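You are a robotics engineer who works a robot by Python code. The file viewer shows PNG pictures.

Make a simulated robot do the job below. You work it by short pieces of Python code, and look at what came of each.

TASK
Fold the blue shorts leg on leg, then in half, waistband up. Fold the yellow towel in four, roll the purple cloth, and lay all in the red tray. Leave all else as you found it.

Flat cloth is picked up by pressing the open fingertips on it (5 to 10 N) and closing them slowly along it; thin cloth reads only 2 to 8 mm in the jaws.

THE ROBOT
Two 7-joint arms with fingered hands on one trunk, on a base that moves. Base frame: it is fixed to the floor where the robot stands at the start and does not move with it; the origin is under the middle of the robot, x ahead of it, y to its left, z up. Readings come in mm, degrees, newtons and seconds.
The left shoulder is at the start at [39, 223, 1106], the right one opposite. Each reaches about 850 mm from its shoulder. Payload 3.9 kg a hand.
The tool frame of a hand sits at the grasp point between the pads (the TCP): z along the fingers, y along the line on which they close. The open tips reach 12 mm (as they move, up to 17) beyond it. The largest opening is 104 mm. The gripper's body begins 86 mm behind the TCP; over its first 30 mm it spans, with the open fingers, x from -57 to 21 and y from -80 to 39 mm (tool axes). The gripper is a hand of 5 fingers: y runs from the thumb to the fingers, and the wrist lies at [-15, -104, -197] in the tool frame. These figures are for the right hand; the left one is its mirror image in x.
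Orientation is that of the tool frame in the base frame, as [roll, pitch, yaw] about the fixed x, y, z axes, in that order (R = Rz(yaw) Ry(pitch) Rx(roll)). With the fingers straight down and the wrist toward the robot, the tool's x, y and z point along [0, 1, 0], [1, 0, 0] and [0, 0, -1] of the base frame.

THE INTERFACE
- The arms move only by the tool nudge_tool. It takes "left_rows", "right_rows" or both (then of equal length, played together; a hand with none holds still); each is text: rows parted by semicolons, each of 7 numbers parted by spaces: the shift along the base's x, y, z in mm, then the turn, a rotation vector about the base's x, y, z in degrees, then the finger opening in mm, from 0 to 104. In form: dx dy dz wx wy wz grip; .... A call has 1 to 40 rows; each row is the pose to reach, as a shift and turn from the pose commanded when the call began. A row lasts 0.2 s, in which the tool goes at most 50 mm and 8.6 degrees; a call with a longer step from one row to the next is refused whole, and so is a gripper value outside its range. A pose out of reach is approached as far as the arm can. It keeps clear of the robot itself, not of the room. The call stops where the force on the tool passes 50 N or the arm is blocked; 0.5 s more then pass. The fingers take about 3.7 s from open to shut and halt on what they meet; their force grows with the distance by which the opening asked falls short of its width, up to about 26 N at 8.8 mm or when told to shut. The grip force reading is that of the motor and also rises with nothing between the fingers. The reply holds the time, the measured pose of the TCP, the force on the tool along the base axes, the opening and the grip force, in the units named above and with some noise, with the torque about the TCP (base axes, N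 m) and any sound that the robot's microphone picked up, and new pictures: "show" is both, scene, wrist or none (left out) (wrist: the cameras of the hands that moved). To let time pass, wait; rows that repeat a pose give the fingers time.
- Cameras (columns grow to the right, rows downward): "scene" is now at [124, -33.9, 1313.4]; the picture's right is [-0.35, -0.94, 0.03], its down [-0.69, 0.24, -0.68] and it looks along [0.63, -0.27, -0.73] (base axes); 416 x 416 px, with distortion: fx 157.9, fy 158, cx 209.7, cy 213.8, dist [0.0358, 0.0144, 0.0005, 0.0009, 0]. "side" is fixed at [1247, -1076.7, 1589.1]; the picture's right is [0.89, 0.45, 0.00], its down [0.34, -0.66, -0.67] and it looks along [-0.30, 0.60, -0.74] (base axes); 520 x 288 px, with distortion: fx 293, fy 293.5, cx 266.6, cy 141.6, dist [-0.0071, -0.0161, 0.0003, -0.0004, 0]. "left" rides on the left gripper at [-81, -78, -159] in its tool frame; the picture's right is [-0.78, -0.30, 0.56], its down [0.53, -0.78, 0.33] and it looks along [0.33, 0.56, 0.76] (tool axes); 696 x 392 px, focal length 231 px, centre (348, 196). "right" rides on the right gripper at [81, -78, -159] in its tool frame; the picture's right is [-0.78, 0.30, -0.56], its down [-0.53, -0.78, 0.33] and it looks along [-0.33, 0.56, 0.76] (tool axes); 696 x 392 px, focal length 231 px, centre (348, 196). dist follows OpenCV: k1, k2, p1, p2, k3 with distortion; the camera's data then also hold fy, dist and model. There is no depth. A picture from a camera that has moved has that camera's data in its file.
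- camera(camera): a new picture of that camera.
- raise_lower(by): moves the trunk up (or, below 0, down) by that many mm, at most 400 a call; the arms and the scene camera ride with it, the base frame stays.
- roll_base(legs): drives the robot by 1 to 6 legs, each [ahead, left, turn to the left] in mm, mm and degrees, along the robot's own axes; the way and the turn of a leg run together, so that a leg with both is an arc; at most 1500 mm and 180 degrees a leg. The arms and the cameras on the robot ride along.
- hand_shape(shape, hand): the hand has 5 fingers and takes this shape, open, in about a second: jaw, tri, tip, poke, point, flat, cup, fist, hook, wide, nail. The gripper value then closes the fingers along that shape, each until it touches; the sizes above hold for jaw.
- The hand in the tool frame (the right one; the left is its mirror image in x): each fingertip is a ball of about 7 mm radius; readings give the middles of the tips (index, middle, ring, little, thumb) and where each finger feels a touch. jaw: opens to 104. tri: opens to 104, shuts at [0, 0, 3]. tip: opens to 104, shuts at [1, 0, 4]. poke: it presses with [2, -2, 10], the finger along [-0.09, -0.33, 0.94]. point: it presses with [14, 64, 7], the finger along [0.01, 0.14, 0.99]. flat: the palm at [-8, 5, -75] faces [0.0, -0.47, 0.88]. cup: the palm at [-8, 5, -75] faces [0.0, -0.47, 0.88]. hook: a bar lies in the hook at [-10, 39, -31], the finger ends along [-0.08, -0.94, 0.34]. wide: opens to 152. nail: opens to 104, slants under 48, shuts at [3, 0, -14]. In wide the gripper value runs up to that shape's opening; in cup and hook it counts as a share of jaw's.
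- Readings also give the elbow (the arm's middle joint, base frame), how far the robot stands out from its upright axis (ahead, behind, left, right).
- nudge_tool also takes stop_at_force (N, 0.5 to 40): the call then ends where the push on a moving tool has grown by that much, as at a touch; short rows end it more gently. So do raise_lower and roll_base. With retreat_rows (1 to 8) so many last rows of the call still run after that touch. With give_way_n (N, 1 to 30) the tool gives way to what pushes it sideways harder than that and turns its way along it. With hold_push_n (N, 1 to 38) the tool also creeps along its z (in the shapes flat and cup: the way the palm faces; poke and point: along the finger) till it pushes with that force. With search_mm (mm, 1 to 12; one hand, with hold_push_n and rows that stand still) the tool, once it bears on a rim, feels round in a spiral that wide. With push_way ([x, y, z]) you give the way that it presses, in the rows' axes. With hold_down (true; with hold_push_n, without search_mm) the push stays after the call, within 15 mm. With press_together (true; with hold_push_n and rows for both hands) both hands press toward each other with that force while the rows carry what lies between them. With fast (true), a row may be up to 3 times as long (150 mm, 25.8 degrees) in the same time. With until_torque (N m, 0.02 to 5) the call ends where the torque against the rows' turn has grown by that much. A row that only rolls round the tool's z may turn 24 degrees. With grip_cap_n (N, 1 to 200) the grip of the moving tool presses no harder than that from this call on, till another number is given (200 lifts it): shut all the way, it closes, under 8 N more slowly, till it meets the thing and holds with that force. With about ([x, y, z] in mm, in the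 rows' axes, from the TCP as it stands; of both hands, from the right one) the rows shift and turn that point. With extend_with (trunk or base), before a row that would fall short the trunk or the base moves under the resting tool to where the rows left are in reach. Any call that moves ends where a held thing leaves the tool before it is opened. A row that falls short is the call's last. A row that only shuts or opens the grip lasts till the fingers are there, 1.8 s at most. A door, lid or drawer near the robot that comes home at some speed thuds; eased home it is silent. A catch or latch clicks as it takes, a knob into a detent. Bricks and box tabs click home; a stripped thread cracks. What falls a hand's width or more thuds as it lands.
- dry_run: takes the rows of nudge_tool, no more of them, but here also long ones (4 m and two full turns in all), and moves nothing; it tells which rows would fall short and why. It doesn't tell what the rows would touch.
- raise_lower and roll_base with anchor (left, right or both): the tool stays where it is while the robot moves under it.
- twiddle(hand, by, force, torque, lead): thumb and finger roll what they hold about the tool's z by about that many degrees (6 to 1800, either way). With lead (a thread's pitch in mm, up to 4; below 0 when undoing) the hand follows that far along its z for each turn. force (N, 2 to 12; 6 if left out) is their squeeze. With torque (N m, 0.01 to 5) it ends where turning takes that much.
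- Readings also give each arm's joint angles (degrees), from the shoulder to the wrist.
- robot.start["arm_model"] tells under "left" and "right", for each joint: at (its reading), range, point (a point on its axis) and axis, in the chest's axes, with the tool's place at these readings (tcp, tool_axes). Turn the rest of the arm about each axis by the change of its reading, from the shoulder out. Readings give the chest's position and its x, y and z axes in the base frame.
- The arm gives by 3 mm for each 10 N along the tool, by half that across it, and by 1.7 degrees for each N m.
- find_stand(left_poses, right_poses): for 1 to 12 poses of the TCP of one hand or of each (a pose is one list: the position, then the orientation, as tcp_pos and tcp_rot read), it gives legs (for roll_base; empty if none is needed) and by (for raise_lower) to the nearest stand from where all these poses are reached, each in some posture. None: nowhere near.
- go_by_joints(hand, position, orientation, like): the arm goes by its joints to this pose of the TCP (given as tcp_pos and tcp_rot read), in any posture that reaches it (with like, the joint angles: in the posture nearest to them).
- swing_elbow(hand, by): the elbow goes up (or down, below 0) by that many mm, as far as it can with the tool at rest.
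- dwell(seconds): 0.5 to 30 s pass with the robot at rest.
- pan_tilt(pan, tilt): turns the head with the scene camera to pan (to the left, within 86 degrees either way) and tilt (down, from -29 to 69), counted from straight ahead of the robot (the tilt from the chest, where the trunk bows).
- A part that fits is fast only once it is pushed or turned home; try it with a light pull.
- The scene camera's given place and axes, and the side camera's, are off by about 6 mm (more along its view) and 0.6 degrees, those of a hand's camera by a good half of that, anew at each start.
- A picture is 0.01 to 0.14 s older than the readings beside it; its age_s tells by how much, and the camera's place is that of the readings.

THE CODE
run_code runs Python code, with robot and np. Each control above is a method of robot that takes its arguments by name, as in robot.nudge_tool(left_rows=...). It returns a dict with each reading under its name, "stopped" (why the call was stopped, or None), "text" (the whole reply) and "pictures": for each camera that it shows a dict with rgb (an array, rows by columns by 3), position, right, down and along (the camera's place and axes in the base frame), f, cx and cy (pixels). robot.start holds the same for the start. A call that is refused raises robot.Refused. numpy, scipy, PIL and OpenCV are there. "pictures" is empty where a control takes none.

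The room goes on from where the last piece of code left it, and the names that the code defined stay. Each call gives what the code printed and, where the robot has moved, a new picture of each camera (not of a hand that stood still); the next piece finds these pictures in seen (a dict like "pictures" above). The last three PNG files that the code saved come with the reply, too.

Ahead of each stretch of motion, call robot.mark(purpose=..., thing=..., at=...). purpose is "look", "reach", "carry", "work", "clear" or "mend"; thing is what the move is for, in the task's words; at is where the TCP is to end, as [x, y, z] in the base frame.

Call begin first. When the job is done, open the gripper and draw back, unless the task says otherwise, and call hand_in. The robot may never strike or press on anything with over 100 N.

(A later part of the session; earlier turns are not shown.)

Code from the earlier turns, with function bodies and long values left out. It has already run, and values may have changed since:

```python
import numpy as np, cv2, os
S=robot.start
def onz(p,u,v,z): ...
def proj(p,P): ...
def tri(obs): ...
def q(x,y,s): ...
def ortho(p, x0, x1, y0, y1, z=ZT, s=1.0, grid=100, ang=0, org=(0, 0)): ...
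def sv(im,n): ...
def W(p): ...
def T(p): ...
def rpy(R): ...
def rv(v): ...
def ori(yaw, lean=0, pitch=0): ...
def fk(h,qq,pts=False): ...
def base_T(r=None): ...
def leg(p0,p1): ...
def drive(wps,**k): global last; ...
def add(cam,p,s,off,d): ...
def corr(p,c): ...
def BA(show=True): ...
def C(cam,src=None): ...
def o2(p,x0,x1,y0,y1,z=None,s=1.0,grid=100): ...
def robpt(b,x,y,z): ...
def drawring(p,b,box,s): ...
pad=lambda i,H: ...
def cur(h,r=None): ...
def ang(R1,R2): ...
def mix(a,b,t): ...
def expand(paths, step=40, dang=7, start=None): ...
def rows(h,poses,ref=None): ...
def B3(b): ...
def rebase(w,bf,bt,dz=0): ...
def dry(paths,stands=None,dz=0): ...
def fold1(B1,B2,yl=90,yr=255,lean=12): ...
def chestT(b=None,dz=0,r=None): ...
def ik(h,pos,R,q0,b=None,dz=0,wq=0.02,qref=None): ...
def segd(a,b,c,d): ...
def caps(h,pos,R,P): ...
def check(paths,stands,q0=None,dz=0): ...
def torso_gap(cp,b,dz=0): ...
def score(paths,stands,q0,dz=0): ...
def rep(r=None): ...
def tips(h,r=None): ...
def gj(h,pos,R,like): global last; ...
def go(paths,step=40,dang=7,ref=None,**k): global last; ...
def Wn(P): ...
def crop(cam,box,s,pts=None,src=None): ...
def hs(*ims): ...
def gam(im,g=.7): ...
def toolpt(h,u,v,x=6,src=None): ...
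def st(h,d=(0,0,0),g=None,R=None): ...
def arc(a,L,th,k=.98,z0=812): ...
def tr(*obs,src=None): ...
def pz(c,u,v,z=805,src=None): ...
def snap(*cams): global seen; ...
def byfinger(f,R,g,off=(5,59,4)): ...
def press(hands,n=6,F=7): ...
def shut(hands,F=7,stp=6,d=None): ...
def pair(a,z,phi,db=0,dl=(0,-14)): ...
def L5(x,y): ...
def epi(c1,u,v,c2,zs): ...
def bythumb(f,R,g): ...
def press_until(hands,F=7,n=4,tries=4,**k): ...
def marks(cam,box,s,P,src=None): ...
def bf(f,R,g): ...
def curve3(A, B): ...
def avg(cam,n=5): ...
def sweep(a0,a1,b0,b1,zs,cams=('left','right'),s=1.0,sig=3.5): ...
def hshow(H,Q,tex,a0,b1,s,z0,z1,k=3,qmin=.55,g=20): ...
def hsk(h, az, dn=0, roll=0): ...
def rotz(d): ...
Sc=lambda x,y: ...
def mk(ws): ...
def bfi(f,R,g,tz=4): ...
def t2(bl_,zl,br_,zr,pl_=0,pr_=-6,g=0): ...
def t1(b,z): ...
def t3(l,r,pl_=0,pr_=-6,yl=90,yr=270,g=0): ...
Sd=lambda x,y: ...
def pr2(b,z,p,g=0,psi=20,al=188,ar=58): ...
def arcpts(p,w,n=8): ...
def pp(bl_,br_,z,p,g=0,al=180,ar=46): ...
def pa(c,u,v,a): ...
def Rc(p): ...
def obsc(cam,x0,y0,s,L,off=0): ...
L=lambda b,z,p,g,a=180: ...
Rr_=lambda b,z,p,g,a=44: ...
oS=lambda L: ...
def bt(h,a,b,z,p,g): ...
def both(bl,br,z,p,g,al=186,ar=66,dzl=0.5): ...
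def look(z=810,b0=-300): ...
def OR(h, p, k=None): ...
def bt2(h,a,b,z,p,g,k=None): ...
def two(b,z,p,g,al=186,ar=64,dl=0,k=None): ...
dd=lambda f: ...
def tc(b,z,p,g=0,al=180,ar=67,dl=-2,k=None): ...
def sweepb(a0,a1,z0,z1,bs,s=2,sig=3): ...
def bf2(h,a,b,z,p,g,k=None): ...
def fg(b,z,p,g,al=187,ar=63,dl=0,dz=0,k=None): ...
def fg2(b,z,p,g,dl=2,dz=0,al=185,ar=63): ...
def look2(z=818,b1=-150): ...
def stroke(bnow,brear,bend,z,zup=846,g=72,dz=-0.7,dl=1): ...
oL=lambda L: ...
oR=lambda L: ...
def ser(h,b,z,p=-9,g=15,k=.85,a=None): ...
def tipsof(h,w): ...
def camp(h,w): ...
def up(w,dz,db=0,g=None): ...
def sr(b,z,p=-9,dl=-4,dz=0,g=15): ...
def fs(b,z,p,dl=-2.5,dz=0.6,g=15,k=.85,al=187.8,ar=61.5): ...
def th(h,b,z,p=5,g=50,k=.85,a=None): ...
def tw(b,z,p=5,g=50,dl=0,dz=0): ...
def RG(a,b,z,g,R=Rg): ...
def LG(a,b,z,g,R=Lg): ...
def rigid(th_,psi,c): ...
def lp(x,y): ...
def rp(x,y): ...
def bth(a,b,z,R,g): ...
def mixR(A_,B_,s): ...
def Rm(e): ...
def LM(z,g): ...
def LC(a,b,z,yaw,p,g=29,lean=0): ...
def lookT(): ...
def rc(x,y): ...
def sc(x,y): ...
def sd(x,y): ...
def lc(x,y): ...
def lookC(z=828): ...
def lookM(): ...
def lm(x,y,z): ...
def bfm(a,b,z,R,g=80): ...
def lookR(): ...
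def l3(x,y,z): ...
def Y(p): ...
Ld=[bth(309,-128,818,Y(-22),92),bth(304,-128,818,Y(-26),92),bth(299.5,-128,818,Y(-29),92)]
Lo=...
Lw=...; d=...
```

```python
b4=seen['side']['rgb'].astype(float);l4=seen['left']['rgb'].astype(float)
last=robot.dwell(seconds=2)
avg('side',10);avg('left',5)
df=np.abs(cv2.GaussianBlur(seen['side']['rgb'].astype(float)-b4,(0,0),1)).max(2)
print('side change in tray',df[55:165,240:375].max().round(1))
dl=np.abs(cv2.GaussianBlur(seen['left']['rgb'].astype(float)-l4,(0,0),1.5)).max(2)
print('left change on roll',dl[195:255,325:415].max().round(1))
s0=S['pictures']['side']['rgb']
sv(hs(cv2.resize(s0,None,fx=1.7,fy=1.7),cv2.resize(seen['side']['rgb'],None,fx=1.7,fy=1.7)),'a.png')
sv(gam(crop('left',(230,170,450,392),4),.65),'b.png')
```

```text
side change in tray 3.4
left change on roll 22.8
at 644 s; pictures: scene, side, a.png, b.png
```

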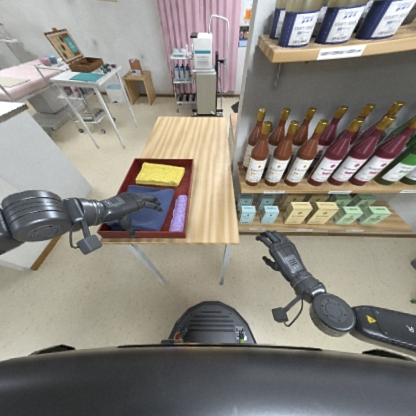

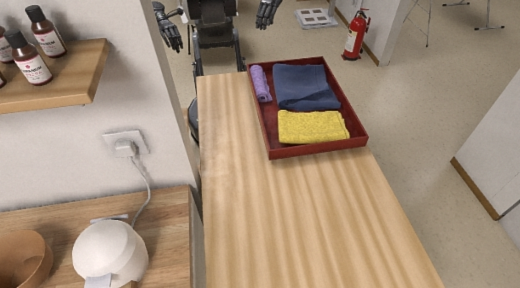

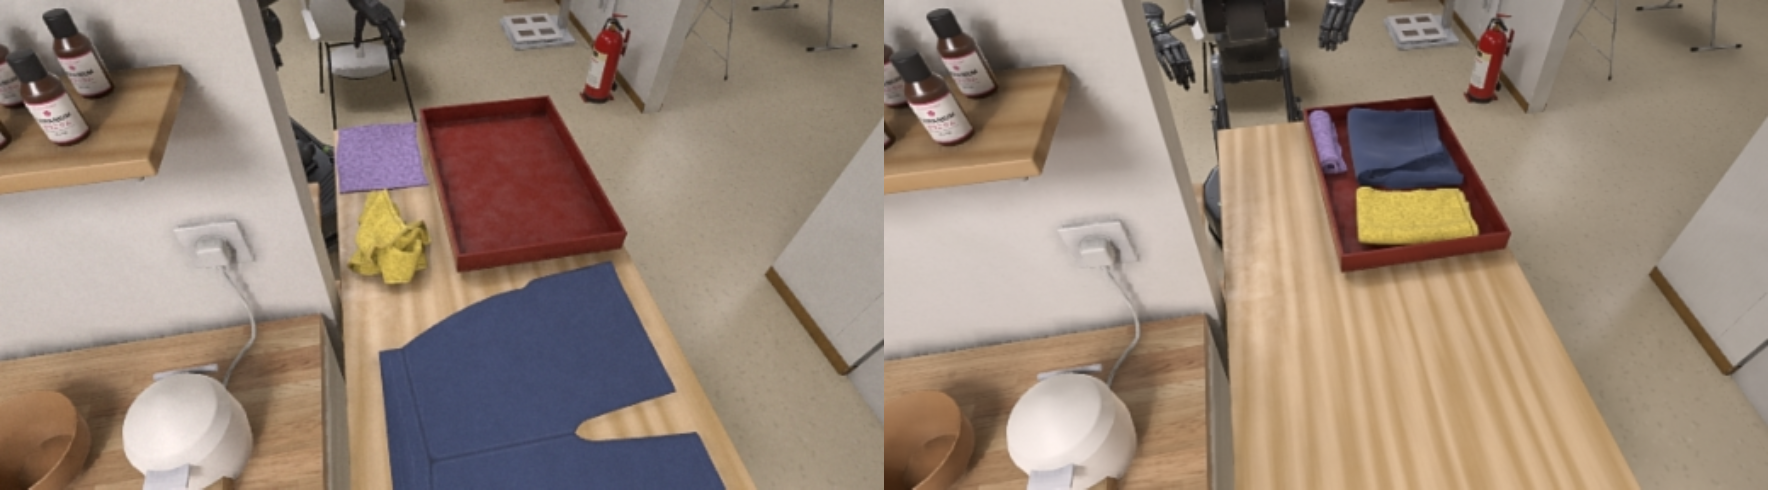

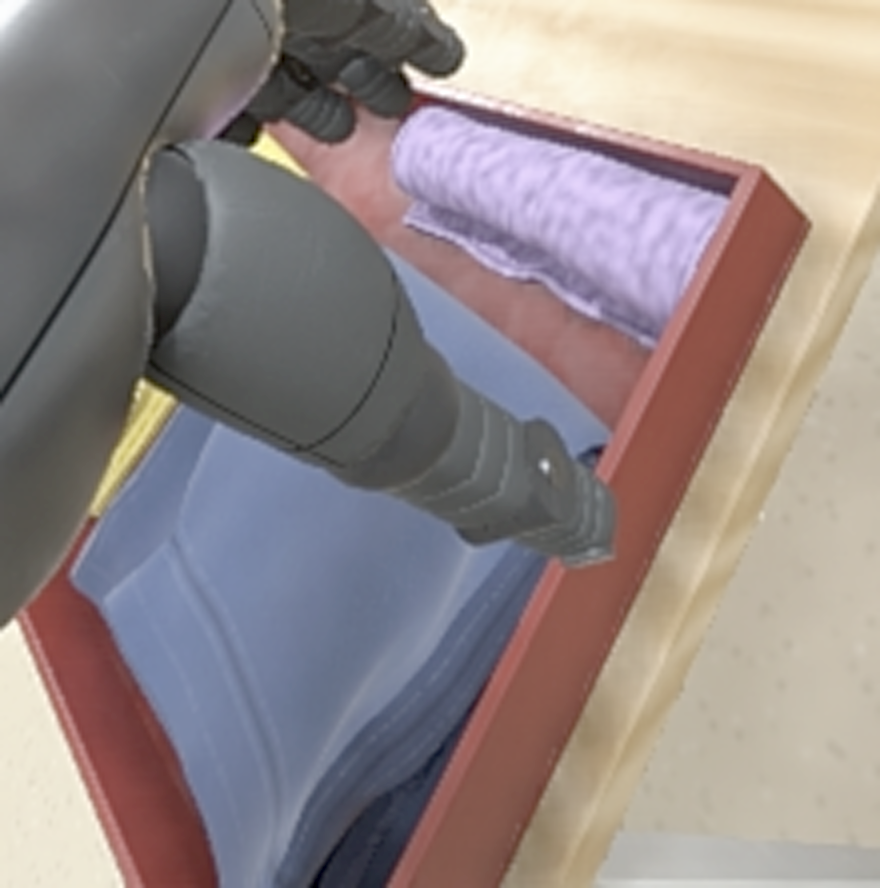

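Request:
hand_in()

```text
Handed in.
```

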